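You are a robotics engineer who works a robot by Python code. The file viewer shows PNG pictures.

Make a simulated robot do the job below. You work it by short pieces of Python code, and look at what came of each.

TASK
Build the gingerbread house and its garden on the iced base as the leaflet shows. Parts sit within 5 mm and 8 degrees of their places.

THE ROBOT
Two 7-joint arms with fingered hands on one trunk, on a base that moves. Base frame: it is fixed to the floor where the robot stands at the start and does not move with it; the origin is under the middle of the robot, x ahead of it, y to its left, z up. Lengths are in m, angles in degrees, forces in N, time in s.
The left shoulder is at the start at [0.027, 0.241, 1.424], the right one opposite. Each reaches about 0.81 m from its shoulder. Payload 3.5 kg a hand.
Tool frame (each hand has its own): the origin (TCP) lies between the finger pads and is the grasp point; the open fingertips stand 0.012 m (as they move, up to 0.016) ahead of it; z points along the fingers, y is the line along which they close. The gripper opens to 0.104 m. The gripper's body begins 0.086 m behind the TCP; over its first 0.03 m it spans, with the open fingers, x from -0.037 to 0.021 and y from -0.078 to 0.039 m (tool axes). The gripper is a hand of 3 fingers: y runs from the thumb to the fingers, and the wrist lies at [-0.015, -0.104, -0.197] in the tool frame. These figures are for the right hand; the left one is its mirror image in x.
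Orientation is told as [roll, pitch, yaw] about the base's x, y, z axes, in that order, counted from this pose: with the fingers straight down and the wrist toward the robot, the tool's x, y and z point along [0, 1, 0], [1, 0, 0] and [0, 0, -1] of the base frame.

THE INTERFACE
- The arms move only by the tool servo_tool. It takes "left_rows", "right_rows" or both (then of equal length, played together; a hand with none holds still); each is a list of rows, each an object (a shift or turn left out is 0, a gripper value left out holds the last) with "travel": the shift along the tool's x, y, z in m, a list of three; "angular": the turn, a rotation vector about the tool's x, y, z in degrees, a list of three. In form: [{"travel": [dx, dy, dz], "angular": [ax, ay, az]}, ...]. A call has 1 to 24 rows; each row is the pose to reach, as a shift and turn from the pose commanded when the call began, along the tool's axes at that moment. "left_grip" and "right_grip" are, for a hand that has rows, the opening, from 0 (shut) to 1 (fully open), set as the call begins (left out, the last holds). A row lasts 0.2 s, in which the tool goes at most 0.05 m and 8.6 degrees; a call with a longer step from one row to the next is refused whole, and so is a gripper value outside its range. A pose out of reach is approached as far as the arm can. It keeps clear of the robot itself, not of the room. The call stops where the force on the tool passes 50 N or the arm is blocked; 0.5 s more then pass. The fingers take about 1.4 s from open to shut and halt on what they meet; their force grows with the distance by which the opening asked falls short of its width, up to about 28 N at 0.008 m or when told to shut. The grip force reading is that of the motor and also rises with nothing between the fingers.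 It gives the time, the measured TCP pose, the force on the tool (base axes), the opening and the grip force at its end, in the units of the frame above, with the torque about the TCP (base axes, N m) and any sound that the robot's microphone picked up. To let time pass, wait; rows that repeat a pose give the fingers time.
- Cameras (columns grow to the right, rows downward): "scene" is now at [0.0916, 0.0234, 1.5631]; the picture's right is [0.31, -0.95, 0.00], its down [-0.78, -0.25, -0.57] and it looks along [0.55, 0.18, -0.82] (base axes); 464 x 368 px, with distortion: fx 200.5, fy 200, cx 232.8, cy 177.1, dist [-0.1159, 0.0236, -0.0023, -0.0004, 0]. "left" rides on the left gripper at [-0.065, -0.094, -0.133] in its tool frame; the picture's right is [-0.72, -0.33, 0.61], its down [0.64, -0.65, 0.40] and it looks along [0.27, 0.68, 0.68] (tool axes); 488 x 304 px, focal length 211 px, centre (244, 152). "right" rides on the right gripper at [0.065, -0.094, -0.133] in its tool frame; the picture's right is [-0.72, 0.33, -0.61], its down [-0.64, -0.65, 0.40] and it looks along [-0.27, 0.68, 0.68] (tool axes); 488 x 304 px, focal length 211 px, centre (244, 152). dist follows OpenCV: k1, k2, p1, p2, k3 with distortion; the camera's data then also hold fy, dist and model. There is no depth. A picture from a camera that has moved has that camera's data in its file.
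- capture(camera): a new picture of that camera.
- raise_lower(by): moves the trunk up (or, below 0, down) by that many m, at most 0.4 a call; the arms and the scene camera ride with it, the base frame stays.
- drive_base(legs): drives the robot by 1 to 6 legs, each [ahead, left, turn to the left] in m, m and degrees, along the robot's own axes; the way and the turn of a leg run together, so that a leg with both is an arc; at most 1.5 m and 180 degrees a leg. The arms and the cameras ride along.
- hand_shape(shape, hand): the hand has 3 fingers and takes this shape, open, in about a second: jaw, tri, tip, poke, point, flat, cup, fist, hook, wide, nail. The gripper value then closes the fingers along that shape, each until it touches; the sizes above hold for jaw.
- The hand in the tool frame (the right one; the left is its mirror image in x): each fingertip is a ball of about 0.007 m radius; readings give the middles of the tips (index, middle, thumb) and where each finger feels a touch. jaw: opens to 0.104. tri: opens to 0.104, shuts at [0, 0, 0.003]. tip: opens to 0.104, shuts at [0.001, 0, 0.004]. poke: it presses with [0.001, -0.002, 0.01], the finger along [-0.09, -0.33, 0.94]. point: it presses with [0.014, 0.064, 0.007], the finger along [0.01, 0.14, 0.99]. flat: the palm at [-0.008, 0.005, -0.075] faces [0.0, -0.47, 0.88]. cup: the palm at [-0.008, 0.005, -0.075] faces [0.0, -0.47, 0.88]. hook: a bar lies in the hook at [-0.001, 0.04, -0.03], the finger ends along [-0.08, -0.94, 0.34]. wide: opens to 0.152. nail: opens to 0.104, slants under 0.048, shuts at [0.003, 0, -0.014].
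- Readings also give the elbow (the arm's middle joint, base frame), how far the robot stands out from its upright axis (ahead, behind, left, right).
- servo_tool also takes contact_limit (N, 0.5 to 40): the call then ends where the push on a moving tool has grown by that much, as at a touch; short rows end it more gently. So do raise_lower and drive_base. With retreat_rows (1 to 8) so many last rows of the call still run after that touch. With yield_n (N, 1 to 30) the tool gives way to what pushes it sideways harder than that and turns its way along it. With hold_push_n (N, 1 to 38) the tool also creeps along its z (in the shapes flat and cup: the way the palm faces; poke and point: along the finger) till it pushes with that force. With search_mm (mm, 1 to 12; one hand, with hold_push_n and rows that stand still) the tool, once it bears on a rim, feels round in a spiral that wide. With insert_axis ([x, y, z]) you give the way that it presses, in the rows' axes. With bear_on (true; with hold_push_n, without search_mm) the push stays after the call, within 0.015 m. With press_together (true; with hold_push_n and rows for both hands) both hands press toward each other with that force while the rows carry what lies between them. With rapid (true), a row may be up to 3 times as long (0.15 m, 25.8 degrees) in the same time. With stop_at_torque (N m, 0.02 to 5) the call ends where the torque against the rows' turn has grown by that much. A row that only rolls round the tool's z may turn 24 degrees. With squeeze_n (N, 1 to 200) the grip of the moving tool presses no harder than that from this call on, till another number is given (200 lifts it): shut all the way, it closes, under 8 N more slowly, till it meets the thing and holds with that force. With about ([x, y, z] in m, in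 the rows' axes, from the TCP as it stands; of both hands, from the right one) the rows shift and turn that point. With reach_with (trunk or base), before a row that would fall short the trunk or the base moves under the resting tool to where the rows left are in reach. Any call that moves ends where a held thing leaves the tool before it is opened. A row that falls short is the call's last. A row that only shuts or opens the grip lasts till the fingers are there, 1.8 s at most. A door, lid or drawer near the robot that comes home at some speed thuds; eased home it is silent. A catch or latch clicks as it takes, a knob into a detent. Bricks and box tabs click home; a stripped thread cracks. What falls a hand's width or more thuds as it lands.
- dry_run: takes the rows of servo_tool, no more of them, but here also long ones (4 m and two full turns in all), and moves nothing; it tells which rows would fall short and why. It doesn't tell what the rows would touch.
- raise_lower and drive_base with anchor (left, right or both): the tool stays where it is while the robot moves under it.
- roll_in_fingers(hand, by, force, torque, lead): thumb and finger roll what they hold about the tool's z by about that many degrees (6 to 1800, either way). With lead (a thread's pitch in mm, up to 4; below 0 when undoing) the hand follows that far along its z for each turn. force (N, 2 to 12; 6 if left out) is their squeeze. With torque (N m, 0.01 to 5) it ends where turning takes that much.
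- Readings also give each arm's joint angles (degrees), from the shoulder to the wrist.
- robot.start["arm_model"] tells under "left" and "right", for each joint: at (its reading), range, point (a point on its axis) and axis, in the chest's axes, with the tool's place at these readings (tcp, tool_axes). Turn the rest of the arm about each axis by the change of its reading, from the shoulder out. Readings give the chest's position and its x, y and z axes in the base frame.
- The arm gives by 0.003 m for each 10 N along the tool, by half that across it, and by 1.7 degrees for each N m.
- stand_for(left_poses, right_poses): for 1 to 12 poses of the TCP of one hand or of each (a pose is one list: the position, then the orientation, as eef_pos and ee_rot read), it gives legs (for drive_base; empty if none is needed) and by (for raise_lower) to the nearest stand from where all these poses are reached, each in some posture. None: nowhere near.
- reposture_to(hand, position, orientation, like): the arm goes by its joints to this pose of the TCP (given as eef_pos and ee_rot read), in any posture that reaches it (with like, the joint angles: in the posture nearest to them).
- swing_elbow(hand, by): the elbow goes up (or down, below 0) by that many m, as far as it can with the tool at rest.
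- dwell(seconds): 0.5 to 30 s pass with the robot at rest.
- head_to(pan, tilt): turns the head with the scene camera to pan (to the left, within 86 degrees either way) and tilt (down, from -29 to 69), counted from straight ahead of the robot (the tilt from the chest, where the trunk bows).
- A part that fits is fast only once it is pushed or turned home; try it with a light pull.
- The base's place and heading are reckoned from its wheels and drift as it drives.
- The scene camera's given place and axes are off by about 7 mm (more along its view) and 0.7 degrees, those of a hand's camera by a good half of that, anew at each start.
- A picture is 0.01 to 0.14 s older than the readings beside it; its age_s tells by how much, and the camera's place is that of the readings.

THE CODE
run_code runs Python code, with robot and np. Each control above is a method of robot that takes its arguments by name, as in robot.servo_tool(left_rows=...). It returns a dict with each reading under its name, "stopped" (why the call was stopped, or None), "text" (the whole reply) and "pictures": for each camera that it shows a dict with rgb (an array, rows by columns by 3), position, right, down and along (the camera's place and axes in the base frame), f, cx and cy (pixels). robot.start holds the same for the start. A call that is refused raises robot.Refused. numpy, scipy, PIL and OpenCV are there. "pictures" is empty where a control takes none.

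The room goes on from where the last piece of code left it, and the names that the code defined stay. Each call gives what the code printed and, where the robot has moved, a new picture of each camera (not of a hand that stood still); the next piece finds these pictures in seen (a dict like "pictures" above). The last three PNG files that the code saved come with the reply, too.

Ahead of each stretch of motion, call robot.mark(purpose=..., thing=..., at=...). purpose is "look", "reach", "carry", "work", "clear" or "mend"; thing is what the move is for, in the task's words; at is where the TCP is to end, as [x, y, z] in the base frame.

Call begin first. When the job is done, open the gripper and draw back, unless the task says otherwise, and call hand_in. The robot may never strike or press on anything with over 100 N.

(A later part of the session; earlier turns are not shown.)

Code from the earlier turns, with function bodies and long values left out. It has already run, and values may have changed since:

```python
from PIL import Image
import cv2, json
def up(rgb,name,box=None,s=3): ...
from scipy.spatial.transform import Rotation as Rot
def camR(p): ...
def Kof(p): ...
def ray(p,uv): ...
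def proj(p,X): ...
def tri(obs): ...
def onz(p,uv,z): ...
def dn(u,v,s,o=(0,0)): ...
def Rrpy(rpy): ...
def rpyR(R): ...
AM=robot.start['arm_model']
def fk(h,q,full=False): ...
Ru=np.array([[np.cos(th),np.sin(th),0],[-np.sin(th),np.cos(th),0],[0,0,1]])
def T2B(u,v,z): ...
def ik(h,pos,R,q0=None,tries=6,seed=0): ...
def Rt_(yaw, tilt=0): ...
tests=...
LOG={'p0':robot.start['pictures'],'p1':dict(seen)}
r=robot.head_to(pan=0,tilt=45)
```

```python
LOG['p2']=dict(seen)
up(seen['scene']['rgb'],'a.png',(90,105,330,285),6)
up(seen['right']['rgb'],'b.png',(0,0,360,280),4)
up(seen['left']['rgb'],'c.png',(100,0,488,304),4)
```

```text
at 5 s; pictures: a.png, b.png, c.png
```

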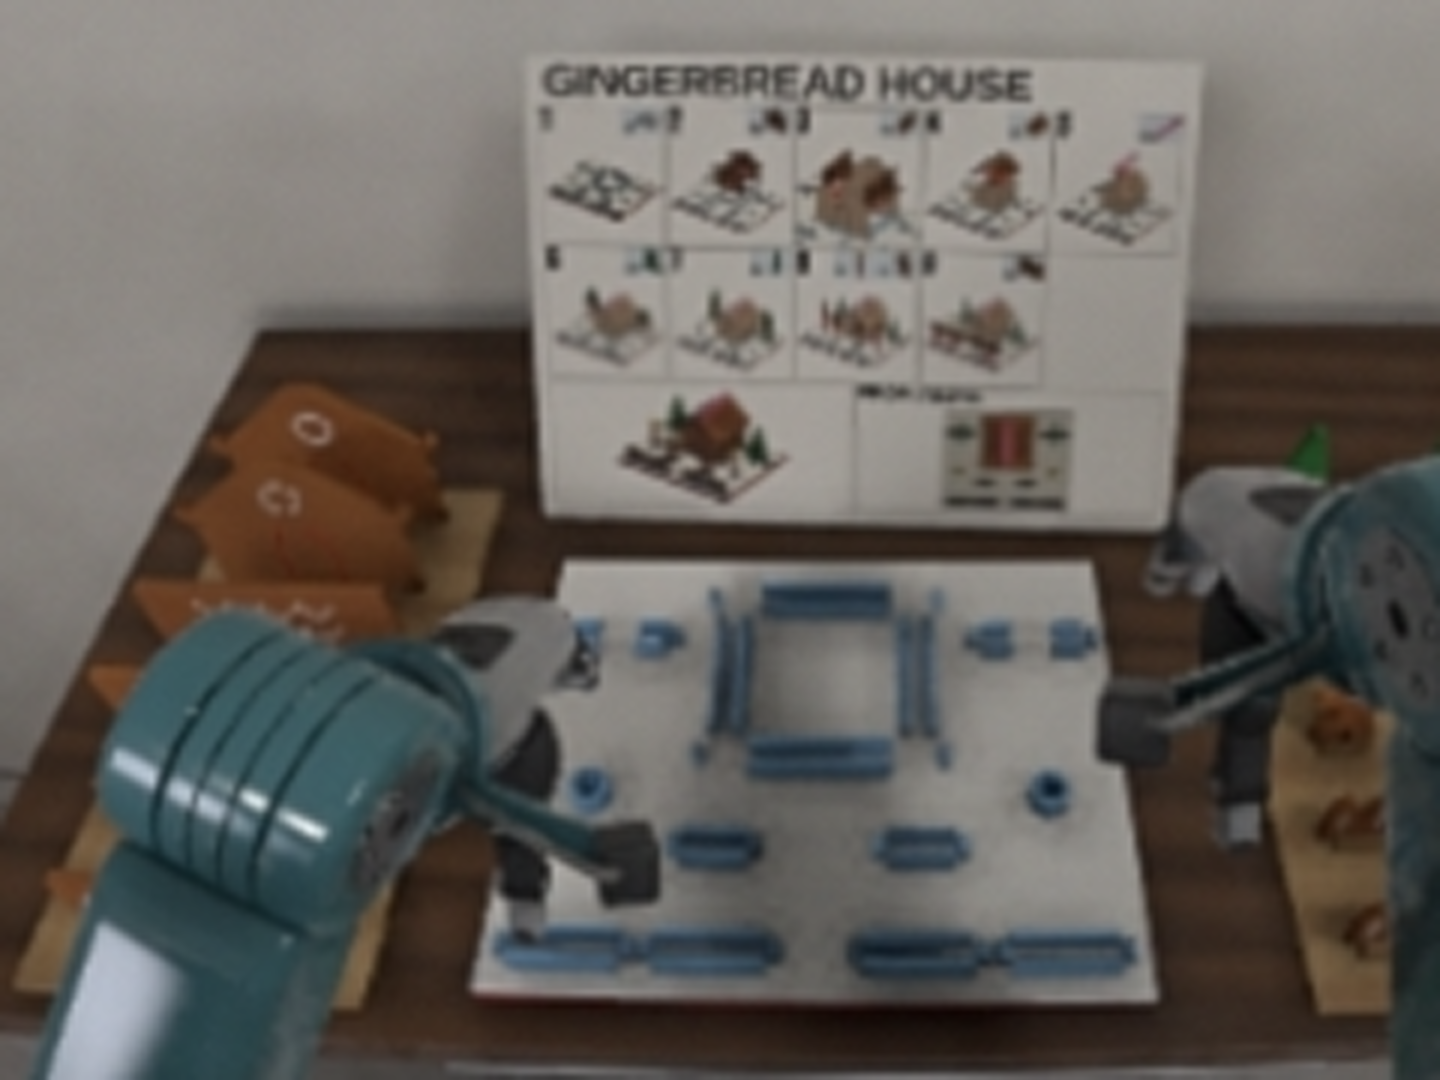

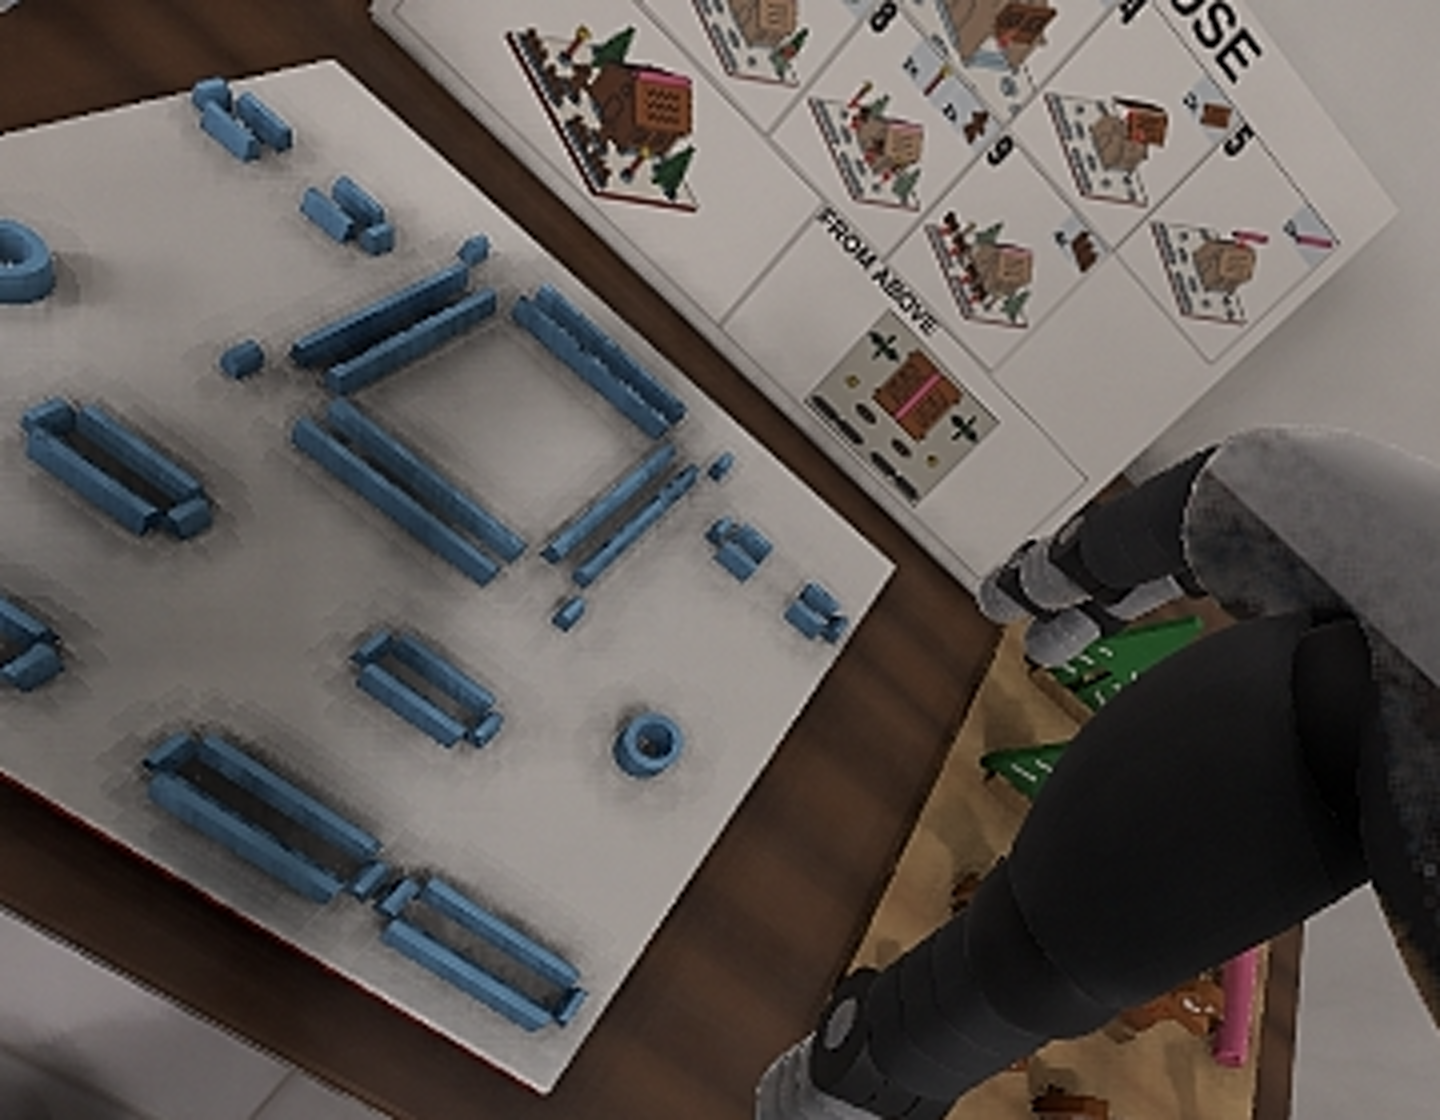

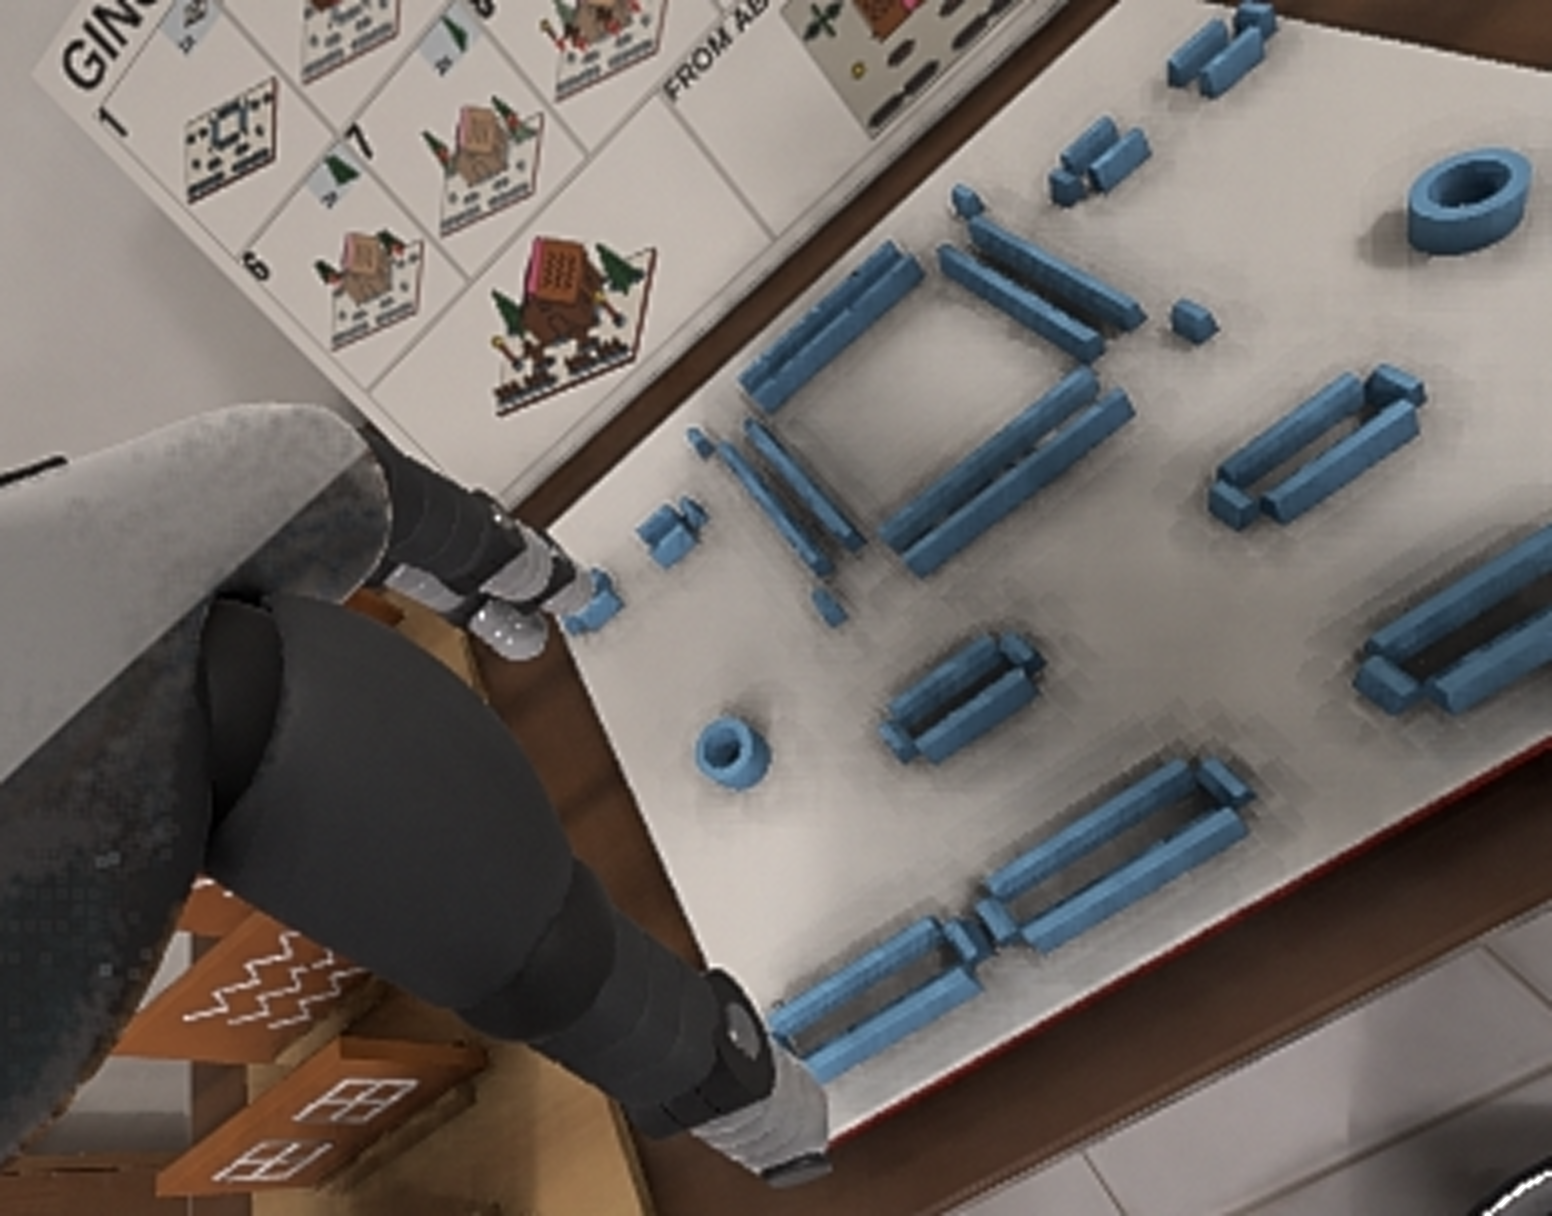

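```python
S,Rr,L=seen['scene'],seen['right'],seen['left']
o=(90,105);oL=(100,0)
pts={'leaf_tl':[(S,dn(528,55,6,o)),(L,dn(31,72,4,oL))],
'leaf_tr':[(S,dn(1203,63,6,o)),(Rr,dn(1398,208,4))],
'leaf_bl':[(S,dn(545,518,6,o)),(Rr,dn(372,12,4))],
'base_fl':[(S,dn(565,561,6,o)),(Rr,dn(332,59,4)),(L,dn(549,527,4,oL))],
'base_fr':[(S,dn(1092,561,6,o)),(Rr,dn(896,570,4))],
'base_nr':[(S,dn(1159,1001,6,o)),(Rr,dn(545,1092,4))],
'ringR':[(S,dn(1050,788,6,o)),(Rr,dn(655,738,4)),(L,dn(1470,181,4,oL))],
'ringL':[(S,dn(589,784,6,o)),(L,dn(724,746,4,oL))],
}
TH=16.5
def setT(a):
    global Ru,TH
    TH=a;th=np.radians(a);Ru=np.array([[np.cos(th),np.sin(th),0],[-np.sin(th),np.cos(th),0],[0,0,1]])
setT(16.5)
XX={}
for k,v in pts.items():
    X,e=tri(v);XX[k]=X;print(k,Ru@X,e)
def state():
    return LAST
LAST=r
def chest(r=None):
    r=r or LAST
    return np.array(r['chest position']),np.array(r['chest axes']).T
def ikB(h,pos,R,q0=None,**k):
    c,A=chest();return ik(h,A.T@(np.array(pos)-c),A.T@R,q0=LAST[h+'_joint angles'] if q0 is None else q0,**k)
def pose(h,r=None):
    r=r or LAST
    return np.array(r[h+'_eef_pos'],float),Rrpy(r[h+'_ee_rot'])
# camera in tool
CAM={}
for h in('left','right'):
    p,R=pose(h);c=seen[h]
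    CAM[h]=(R.T@(c['position']-p),camR(c)@R);print(h,CAM[h])
def camat(h,p,R):
    t,M=CAM[h];A=M@R.T
    return dict(position=p+R@t,right=A[0],down=A[1],along=A[2],f=211.2,cx=244.,cy=152.)
polyR=np.array([(242,146),(300,109),(330,104),(488,150),(488,304),(183,304),(187,268),(215,240),(258,190),(252,165)],np.int32)
maskR=np.zeros((304,488),np.uint8);cv2.fillPoly(maskR,[polyR],1)
MASK={'right':maskR,'left':maskR[:,::-1].copy()}
tl,tr,bl=XX['leaf_tl'],XX['leaf_tr'],XX['leaf_bl']
ex=tr-tl;ey=bl-tl;nn=np.cross(ey,ex);nn/=np.linalg.norm(nn);print(np.linalg.norm(ex),np.linalg.norm(ey),Ru@nn)
tg=np.array([tl+a*ex+b*ey for a in(.2,.5,.8,.97) for b in(.1,.38)]+[tl+a*ex+.66*ey for a in (.3,.55)])
handpts=np.array([[0,0.07,0.012],[0,-0.068,0.012],[0.03,0.075,-0.05],[-0.03,0.075,-0.05],[0.065,-0.094,-0.11]])
rng=np.random.default_rng(0);best=[]
dm=cv2.distanceTransform(1-np.pad(maskR,1,constant_values=1),cv2.DIST_L2,3)[1:-1,1:-1]
for i in range(60000):
    pT=rng.uniform([0.6,-0.2,1.0],[0.85,0.1,1.25]);rpy=rng.uniform([-25,-35,-50],[25,20,40])
    R=Ru.T@Rrpy(rpy);p=Ru.T@pT
    if ((p+handpts@R.T-tl)@nn).min()<0.04: continue
    c=camat('right',p,R);uv=proj(c,tg)
    if uv.min()<3 or uv[:,0].max()>484 or uv[:,1].max()>300: continue
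    if dm[uv[:,1].astype(int),uv[:,0].astype(int)].min()<3: continue
    q=tg[[0,1,2,3,4,5]]
    a=proj(c,q+ex*.01)-proj(c,q);b=proj(c,q+ey*.01)-proj(c,q)
    res=np.sqrt(np.abs(a[:,0]*b[:,1]-a[:,1]*b[:,0])/(np.linalg.norm(ex)*np.linalg.norm(ey)*1e-4))/100
    best.append((res.mean(),pT,rpy))
best.sort(key=lambda a:-a[0])
for b in best[:14]:
    print(round(b[0],1),b[1],np.round(b[2]),*ikB('right',Ru.T@b[1],Ru.T@Rrpy(b[2]),tries=2))
```

```text
leaf_tl [0.9411 0.239  1.1227] [array([ 0.2, -0. ]), array([-0.3,  0.3])]
leaf_tr [ 0.9341 -0.1798  1.122 ] [array([-0.7, -0. ]), array([0.8, 0.9])]
leaf_bl [0.7777 0.2414 0.8728] [array([ 0.3, -0.7]), array([-1.5,  0.5])]
base_fl [0.7221 0.2081 0.8892] [array([2.1, 0.4]), array([0.3, 2.1]), array([-5.3,  1.8])]
base_fr [ 0.7445 -0.1183  0.8646] [array([-0.8,  0.2]), array([1.3, 0.6])]
base_nr [ 0.4628 -0.1174  0.8564] [array([-1.7, -0.1]), array([3. , 2.2])]
ringR [ 0.5641 -0.0686  0.8947] [array([-1. ,  0.1]), array([0.5, 3. ]), array([-2.8, -1.8])]
ringL [0.5818 0.1835 0.864 ] [array([-0.,  0.]), array([ 0. , -0.1])]
left (array([-0.0658, -0.094 , -0.1349]), array([[-0.7196, -0.3268,  0.6127],
       [ 0.6403, -0.6535,  0.4036],
       [ 0.2686,  0.6827,  0.6795]]))
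right (array([ 0.0647, -0.0946, -0.1327]), array([[-0.7179,  0.3274, -0.6143],
       [-0.6424, -0.6516,  0.4035],
       [-0.2681,  0.6844,  0.6781]]))
0.41881435203963857 0.2985898883506163 [-0.837   0.013   0.5471]
9.7 [0.7442 0.0268 1.0768] [ 21.  18. -38.] 0.00011502731663394202 [ 56.4495 -21.9557  -6.0687  60.6391 -16.179  -90.6587  63.826 ]
9.2 [0.7861 0.0664 1.1142] [ -9. -22. -48.] 0.06544561178484243 [ 88.1433 -22.     -97.6429  28.3715  35.5864 -91.3424  99.0115]
9.2 [0.7161 0.0617 1.074 ] [ 21.  13. -48.] 0.00022684981673929948 [ 52.4277 -22.     -21.9987  65.7245 -17.5038 -96.0381  83.778 ]
9.0 [0.758  0.0638 1.1349] [-18. -30. -38.] 0.05625377732747929 [  86.654   -22.      -94.6883   34.9142   22.8141 -101.0376   90.5058]
8.7 [0.7603 0.048  1.132 ] [-11. -30. -33.] 0.015594026379418471 [ 83.4893 -22.     -89.9796  36.2622  14.6714 -95.1585  89.0684]
8.7 [0.7105 0.0283 1.0746] [ 22.  -7. -49.] 2.704416808518407e-05 [ 41.1076 -22.     -27.9526  77.2308 -39.005  -91.6784  79.4656]
8.6 [0.7329 0.022  1.1326] [ 10.  -2. -48.] 9.741519403136714e-06 [  63.5164  -22.      -26.6123   57.7343  -24.5375 -102.9187   75.5645]
8.6 [0.8014 0.0751 1.1063] [-24. -34. -32.] 0.08363649338667911 [ 75.4327 -22.     -76.0148  32.8503  -8.48   -90.8766  80.8097]
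8.5 [0.7686 0.0119 1.1262] [ 19.  18. -50.] 4.274984853280151e-05 [ 68.7258 -21.9731  -3.5155  48.6623 -18.6822 -93.7868  74.7555]
8.4 [0.7746 0.0636 1.1483] [ -3. -31. -41.] 0.033346338343769114 [ 88.3955 -22.     -96.6385  33.8927  25.0255 -93.9522  98.8232]
8.3 [0.7402 0.0246 1.1418] [ 10.   6. -48.] 6.607889007845034e-05 [  69.9077  -22.      -21.6731   49.9626  -17.3222 -102.4006   75.7698]
8.3 [0.7106 0.062  1.068 ] [ 25.  10. -38.] 1.6094663436256258e-05 [ 45.0251 -22.     -19.9233  74.8969 -19.5823 -90.3494  71.9162]
8.2 [ 0.7048 -0.0226  1.1199] [ 20.  -0. -41.] 7.32614604189717e-06 [ 42.3389 -22.     -14.6553  90.5028 -32.5772 -97.1686  56.2199]
8.1 [0.7783 0.0618 1.1836] [-11. -12. -48.] 0.059855622214435515 [ 94.3772 -22.     -82.3097  25.8617  34.7873 -96.1186  87.7202]
at 5 s; pictures: none, as the robot has not moved
```

```python
from scipy.spatial.transform import Slerp
def PT(u,v,z,yaw=0,tilt=0,rpy=None):
    R=Ru.T@(Rt_(yaw,tilt) if rpy is None else Rrpy(rpy))
    return Ru.T@np.array([u,v,z],float),R
def path(p0,R0_,wps,step=0.04,astep=7.5,blend=0.0,nmin=1,ease=True,n=None):
    Ps=[np.array(p0)]+[np.array(w[0]) for w in wps];Rs=[R0_]+[w[1] for w in wps]
    c=[max(np.linalg.norm(Ps[i+1]-Ps[i])/step,np.degrees(Rot.from_matrix(Rs[i].T@Rs[i+1]).magnitude())/astep,1e-4) for i in range(len(wps))]
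    s=np.r_[0,np.cumsum(c)];tot=s[-1]
    sl=Slerp(s,Rot.from_matrix(np.array(Rs)));Ps=np.array(Ps)
    f=lambda t:np.array([np.interp(t,s,Ps[:,k]) for k in range(3)])
    if n is None: n=max(nmin,int(np.ceil(tot+(1 if ease and tot>1.5 else 0)-1e-6)))
    w=np.ones(n)
    if ease and n>2: w[0]=w[-1]=0.5
    ts=np.minimum(np.cumsum(w)/w.sum()*tot,tot);out=[]
    for t in ts:
        b=min(blend,t,tot-t)
        p=f(t) if b<=0 else np.mean([f(x) for x in np.linspace(t-b,t+b,9)],0)
        out.append((p,sl(t).as_matrix()))
    return out
def rows_of(p0,R0_,poses):
    return [{'travel':[float(x) for x in R0_.T@(p-p0)],'angular':[float(x) for x in Rot.from_matrix(R0_.T@R).as_rotvec(degrees=True)]} for p,R in poses]
def brief(r,hs=('left','right')):
    print('t',r['t'],'stopped:',r['stopped'])
    for h in hs:
        p,R=pose(h,r)
        print(' ',h,'T',Ru@p,'rpy',np.round(rpyR(Ru@R),1),'F',np.round(Ru@np.array(r[h+'_force']),1),'M',np.round(Ru@np.array(r[h+'_ft_torque']),2),'w',r[h+'_width'],'g',r[h+'_grasp_force'],'q',np.round(r[h+'_joint angles']).astype(int))
    known=('t:','left_eef','left_ee_','left_force','left_ft','left_width','left_grasp','left_shape','left_fingertips','left_joint','left_elbow','right_eef','right_ee_','right_force','right_ft','right_width','right_grasp','right_shape','right_fingertips','right_joint','right_elbow','trunk travel','robot x','stands out','chest','head pan')
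    for l in r['text'].split('\n'):
        if l.strip() and not l.startswith(known): print('   >',l)
def go(h,wps,grip=None,step=0.04,astep=7.5,blend=0.0,nmin=1,ease=True,dry=False,hold=0,quiet=False,**kw):
    global LAST
    if isinstance(wps,tuple): wps=[wps]
    p0,R0_=pose(h);poses=path(p0,R0_,wps,step,astep,blend,nmin,ease)
    poses+=[poses[-1]]*hold
    if dry:
        idx=np.unique(np.linspace(0,len(poses)-1,min(24,len(poses))).round().astype(int))
        print(len(poses),robot.dry_run(**{h+'_rows':rows_of(p0,R0_,[poses[i] for i in idx])})['text']);return
    while poses:
        k=len(poses) if len(poses)<=24 else min(24,(len(poses)+1)//2)
        a={h+'_rows':rows_of(p0,R0_,poses[:k])}
        if grip is not None: a[h+'_grip']=float(grip)
        LAST=robot.servo_tool(**a,**kw)
        if LAST['stopped']: break
        p0,R0_=poses[k-1];poses=poses[k:]
    if not quiet: brief(LAST,(h,))
    return LAST
tgt=PT(0.715,0.0,1.085,rpy=[18,0,-35])
go('right',tgt,dry=True)
c=camat('right',*tgt);print(proj(c,tg).round())
```

```text
7 every row is in reach
right fingertips at the last pose, as now bent (base frame): [[0.741, 0.191, 1.084], [0.737, 0.175, 1.078], [0.629, 0.222, 1.083]]
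[[ 52.   2.]
 [ 60.  90.]
 [184.  37.]
 [178. 105.]
 [271.  60.]
 [259. 115.]
 [308.  69.]
 [295. 120.]
 [106. 160.]
 [187. 162.]]
at 5 s; pictures: scene
```

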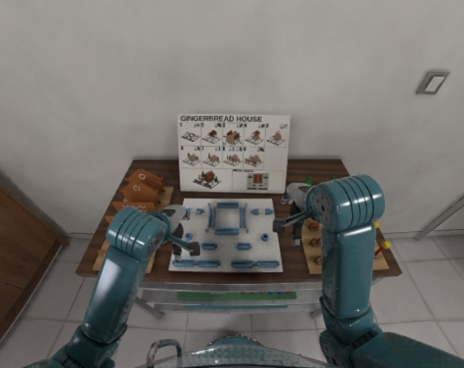

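```python
tgt=PT(0.72,0.0,1.095,rpy=[18,0,-35])
robot.mark(purpose="look",thing="leaflet",at=list(tgt[0]))
go('right',tgt)
VIEWS=[]
def snap(cam,name=None):
    global LAST
    r=robot.capture(camera=cam);p=dict(r['pictures'][cam]);p['cam']=cam;p['r']={k:v for k,v in r.items() if k!='pictures'}
    if 'left_eef_pos' in r: LAST=r
    VIEWS.append(p);p['id']=len(VIEWS)-1
    return p
def rect(p,o,ex,ey,W,H,interp=cv2.INTER_CUBIC):
    a,b=np.meshgrid((np.arange(W)+.5)/W,(np.arange(H)+.5)/H)
    X=o+a[...,None]*ex+b[...,None]*ey
    uv=proj(p,X.reshape(-1,3)).reshape(H,W,2).astype(np.float32)
    return cv2.remap(p['rgb'],uv[...,0],uv[...,1],interp)
p=snap('right');print(p['r'].keys())
Image.fromarray(rect(p,tl,ex,ey,1680,1200)).save('a.png')
```

```text
t 6.4 stopped: None
  right T [ 0.719  -0.0002  1.0958] rpy [ 17.7   0.1 -35. ] F [-0.3  0.4  0. ] M [0.01 0.01 0.01] w 0.1038 g 0.1 q [ 54  -2 -40  82   0 -98  78]
   > right joints allow a turn about the tool's z of: [60.0, -150.0]
dict_keys(['stopped', 'text', 'taken'])
at 6 s; pictures: scene, right, a.png
```

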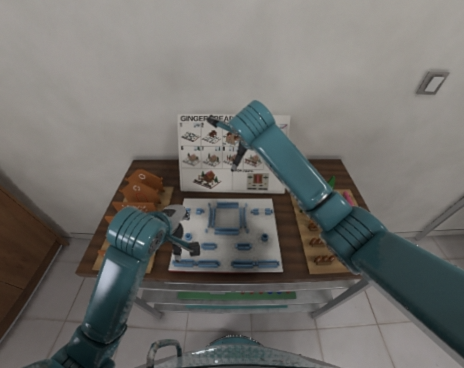

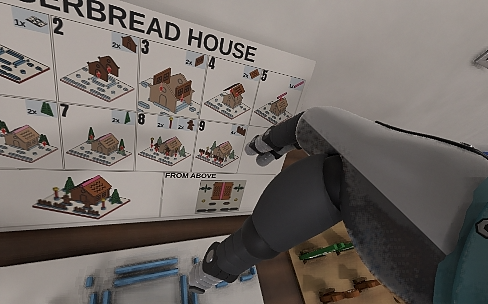

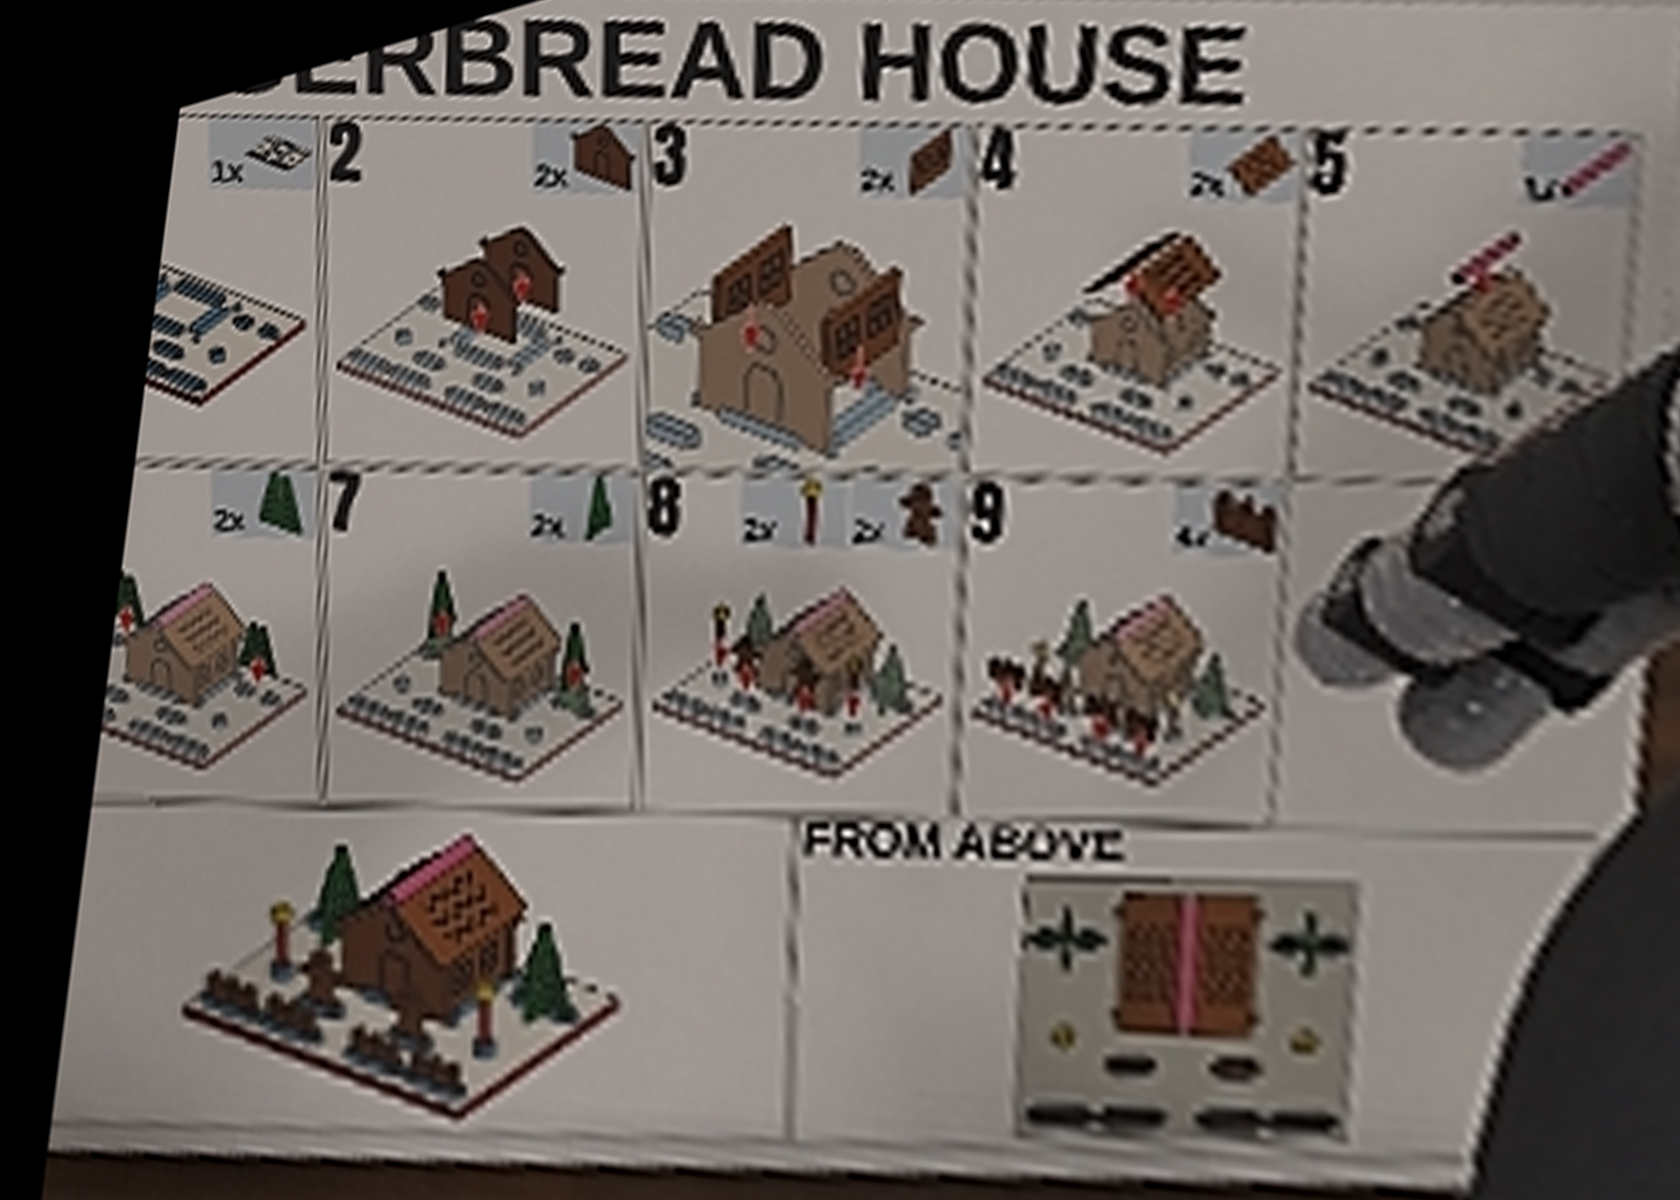

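```python
LOG['p3']=dict(seen)
Image.fromarray(rect(p,tl+.18*ex+.08*ey,ex*.42,ey*.33,1500,840,cv2.INTER_LANCZOS4)).save('a.png')
Image.fromarray(rect(p,tl+.56*ex+.08*ey,ex*.42,ey*.33,1500,840,cv2.INTER_LANCZOS4)).save('b.png')
Image.fromarray(rect(p,tl+.08*ex+.66*ey,ex*.75,ey*.32,1800,550,cv2.INTER_LANCZOS4)).save('c.png')
```

```text
at 6 s; pictures: a.png, b.png, c.png
```

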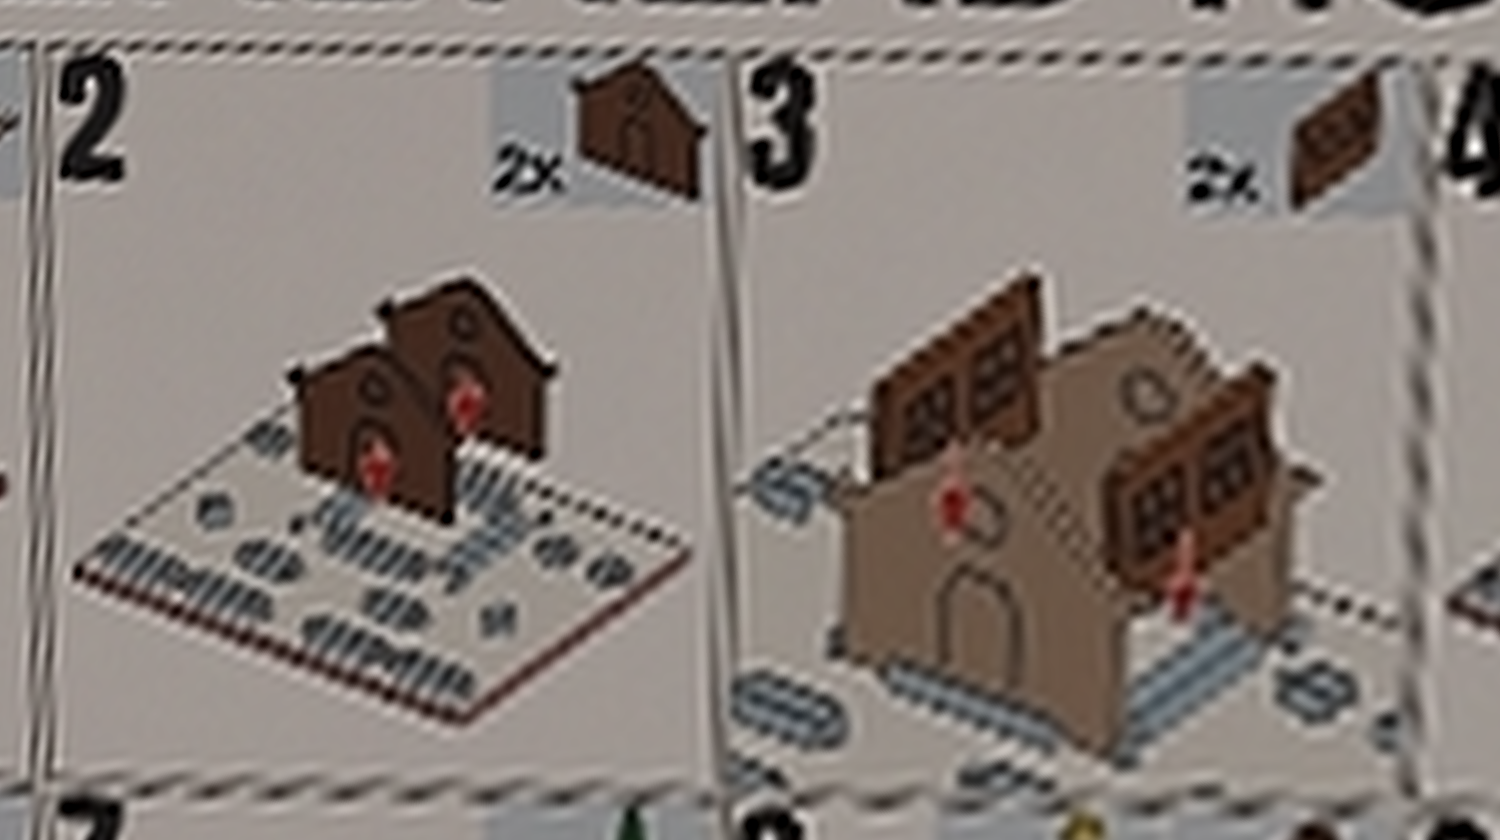

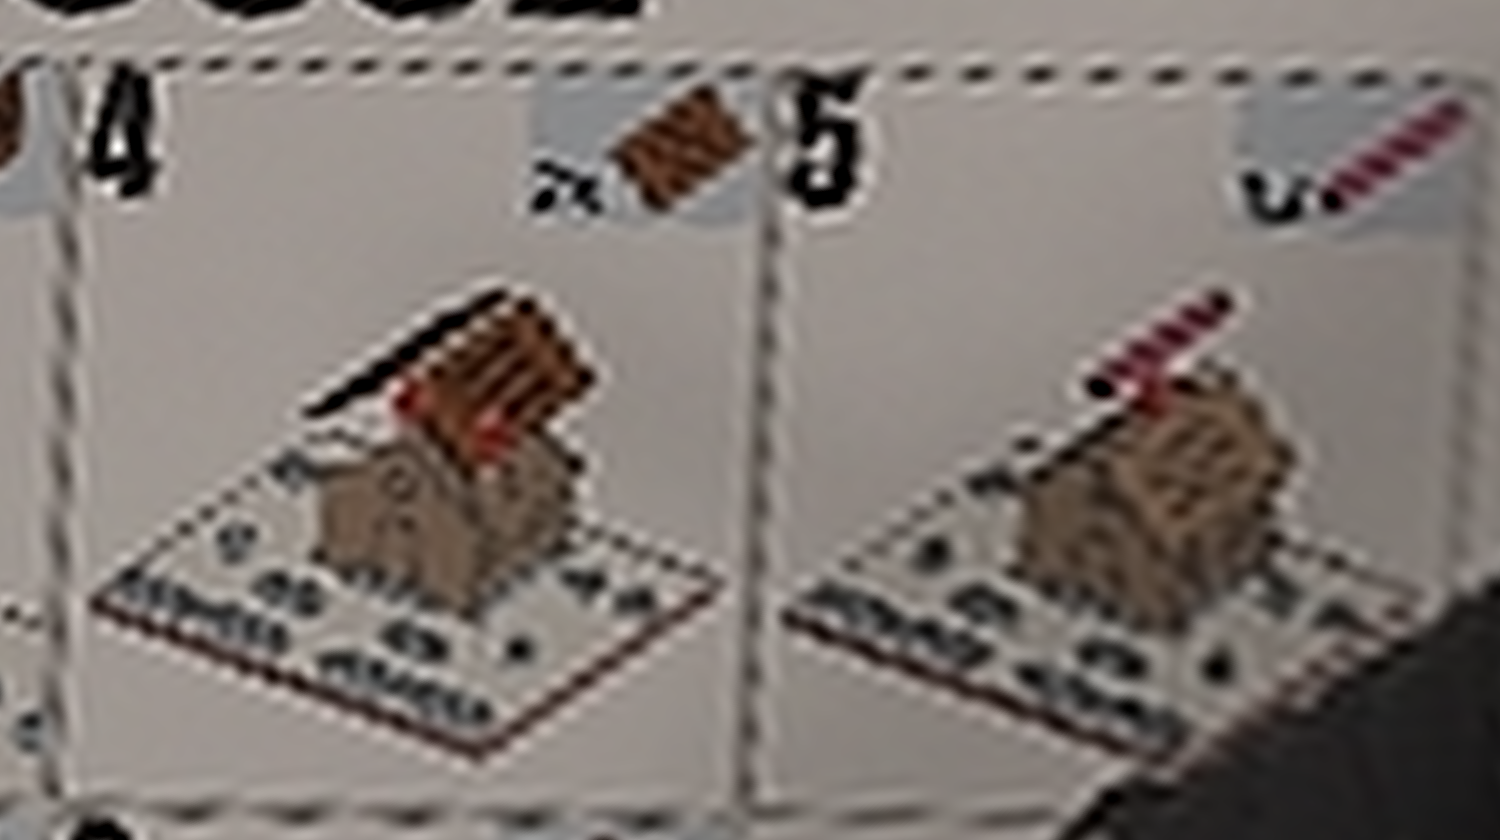

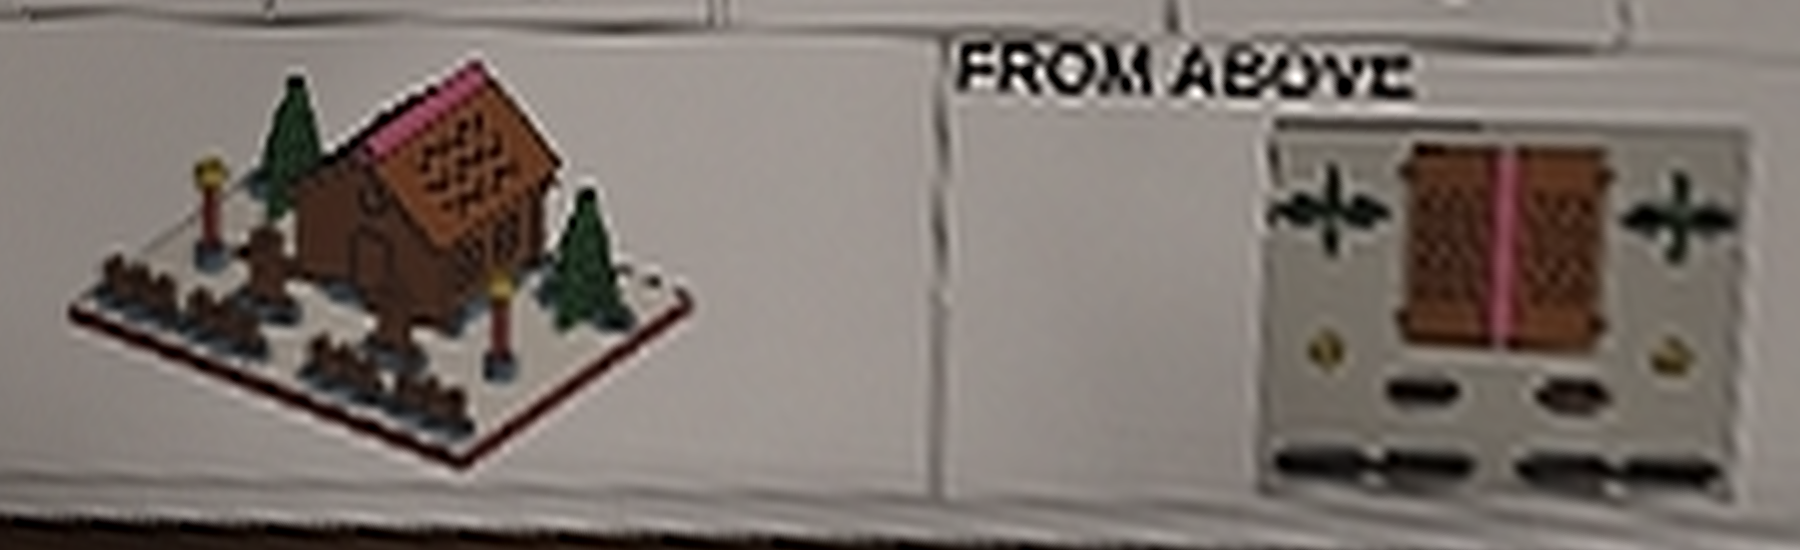

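```python
def zoom(p,box,s,name,marks=None,gam=1.0,grid=True,lines=None,ret=False):
    rgb=p['rgb'] if isinstance(p,dict) else p
    im=cv2.resize(np.ascontiguousarray(rgb[box[1]:box[3],box[0]:box[2]]),None,fx=s,fy=s,interpolation=cv2.INTER_CUBIC)
    if gam!=1: im=(255*(im/255.)**gam).astype(np.uint8)
    im=np.ascontiguousarray(im)
    tz=lambda uv:(np.array(uv,float)-np.array(box[:2])+.5)*s-.5
    if marks is not None:
        for m in np.array(marks).reshape(-1,2):
            q=tz(m)
            if np.abs(q).max()<1e4: cv2.circle(im,(int(round(q[0])),int(round(q[1]))),2,(255,255,0),-1)
    if lines is not None:
        for l in lines:
            col=(0,255,0)
            if isinstance(l,tuple): l,col=l
            q=np.round(tz(l)*8)
            if np.abs(q).max()<1e6: cv2.polylines(im,[q.astype(np.int32)],False,col,1,cv2.LINE_AA,3)
    if ret: return im
    Image.fromarray(im).save(name)
zoom(LOG['p2']['left'],(320,0,488,135),9,'a.png',gam=.7)
zoom(LOG['p2']['left'],(270,140,488,290),7,'b.png',gam=.7)
zoom(LOG['p2']['right'],(0,10,180,170),8,'c.png',gam=.7)
```

```text
at 6 s; pictures: a.png, b.png, c.png
```

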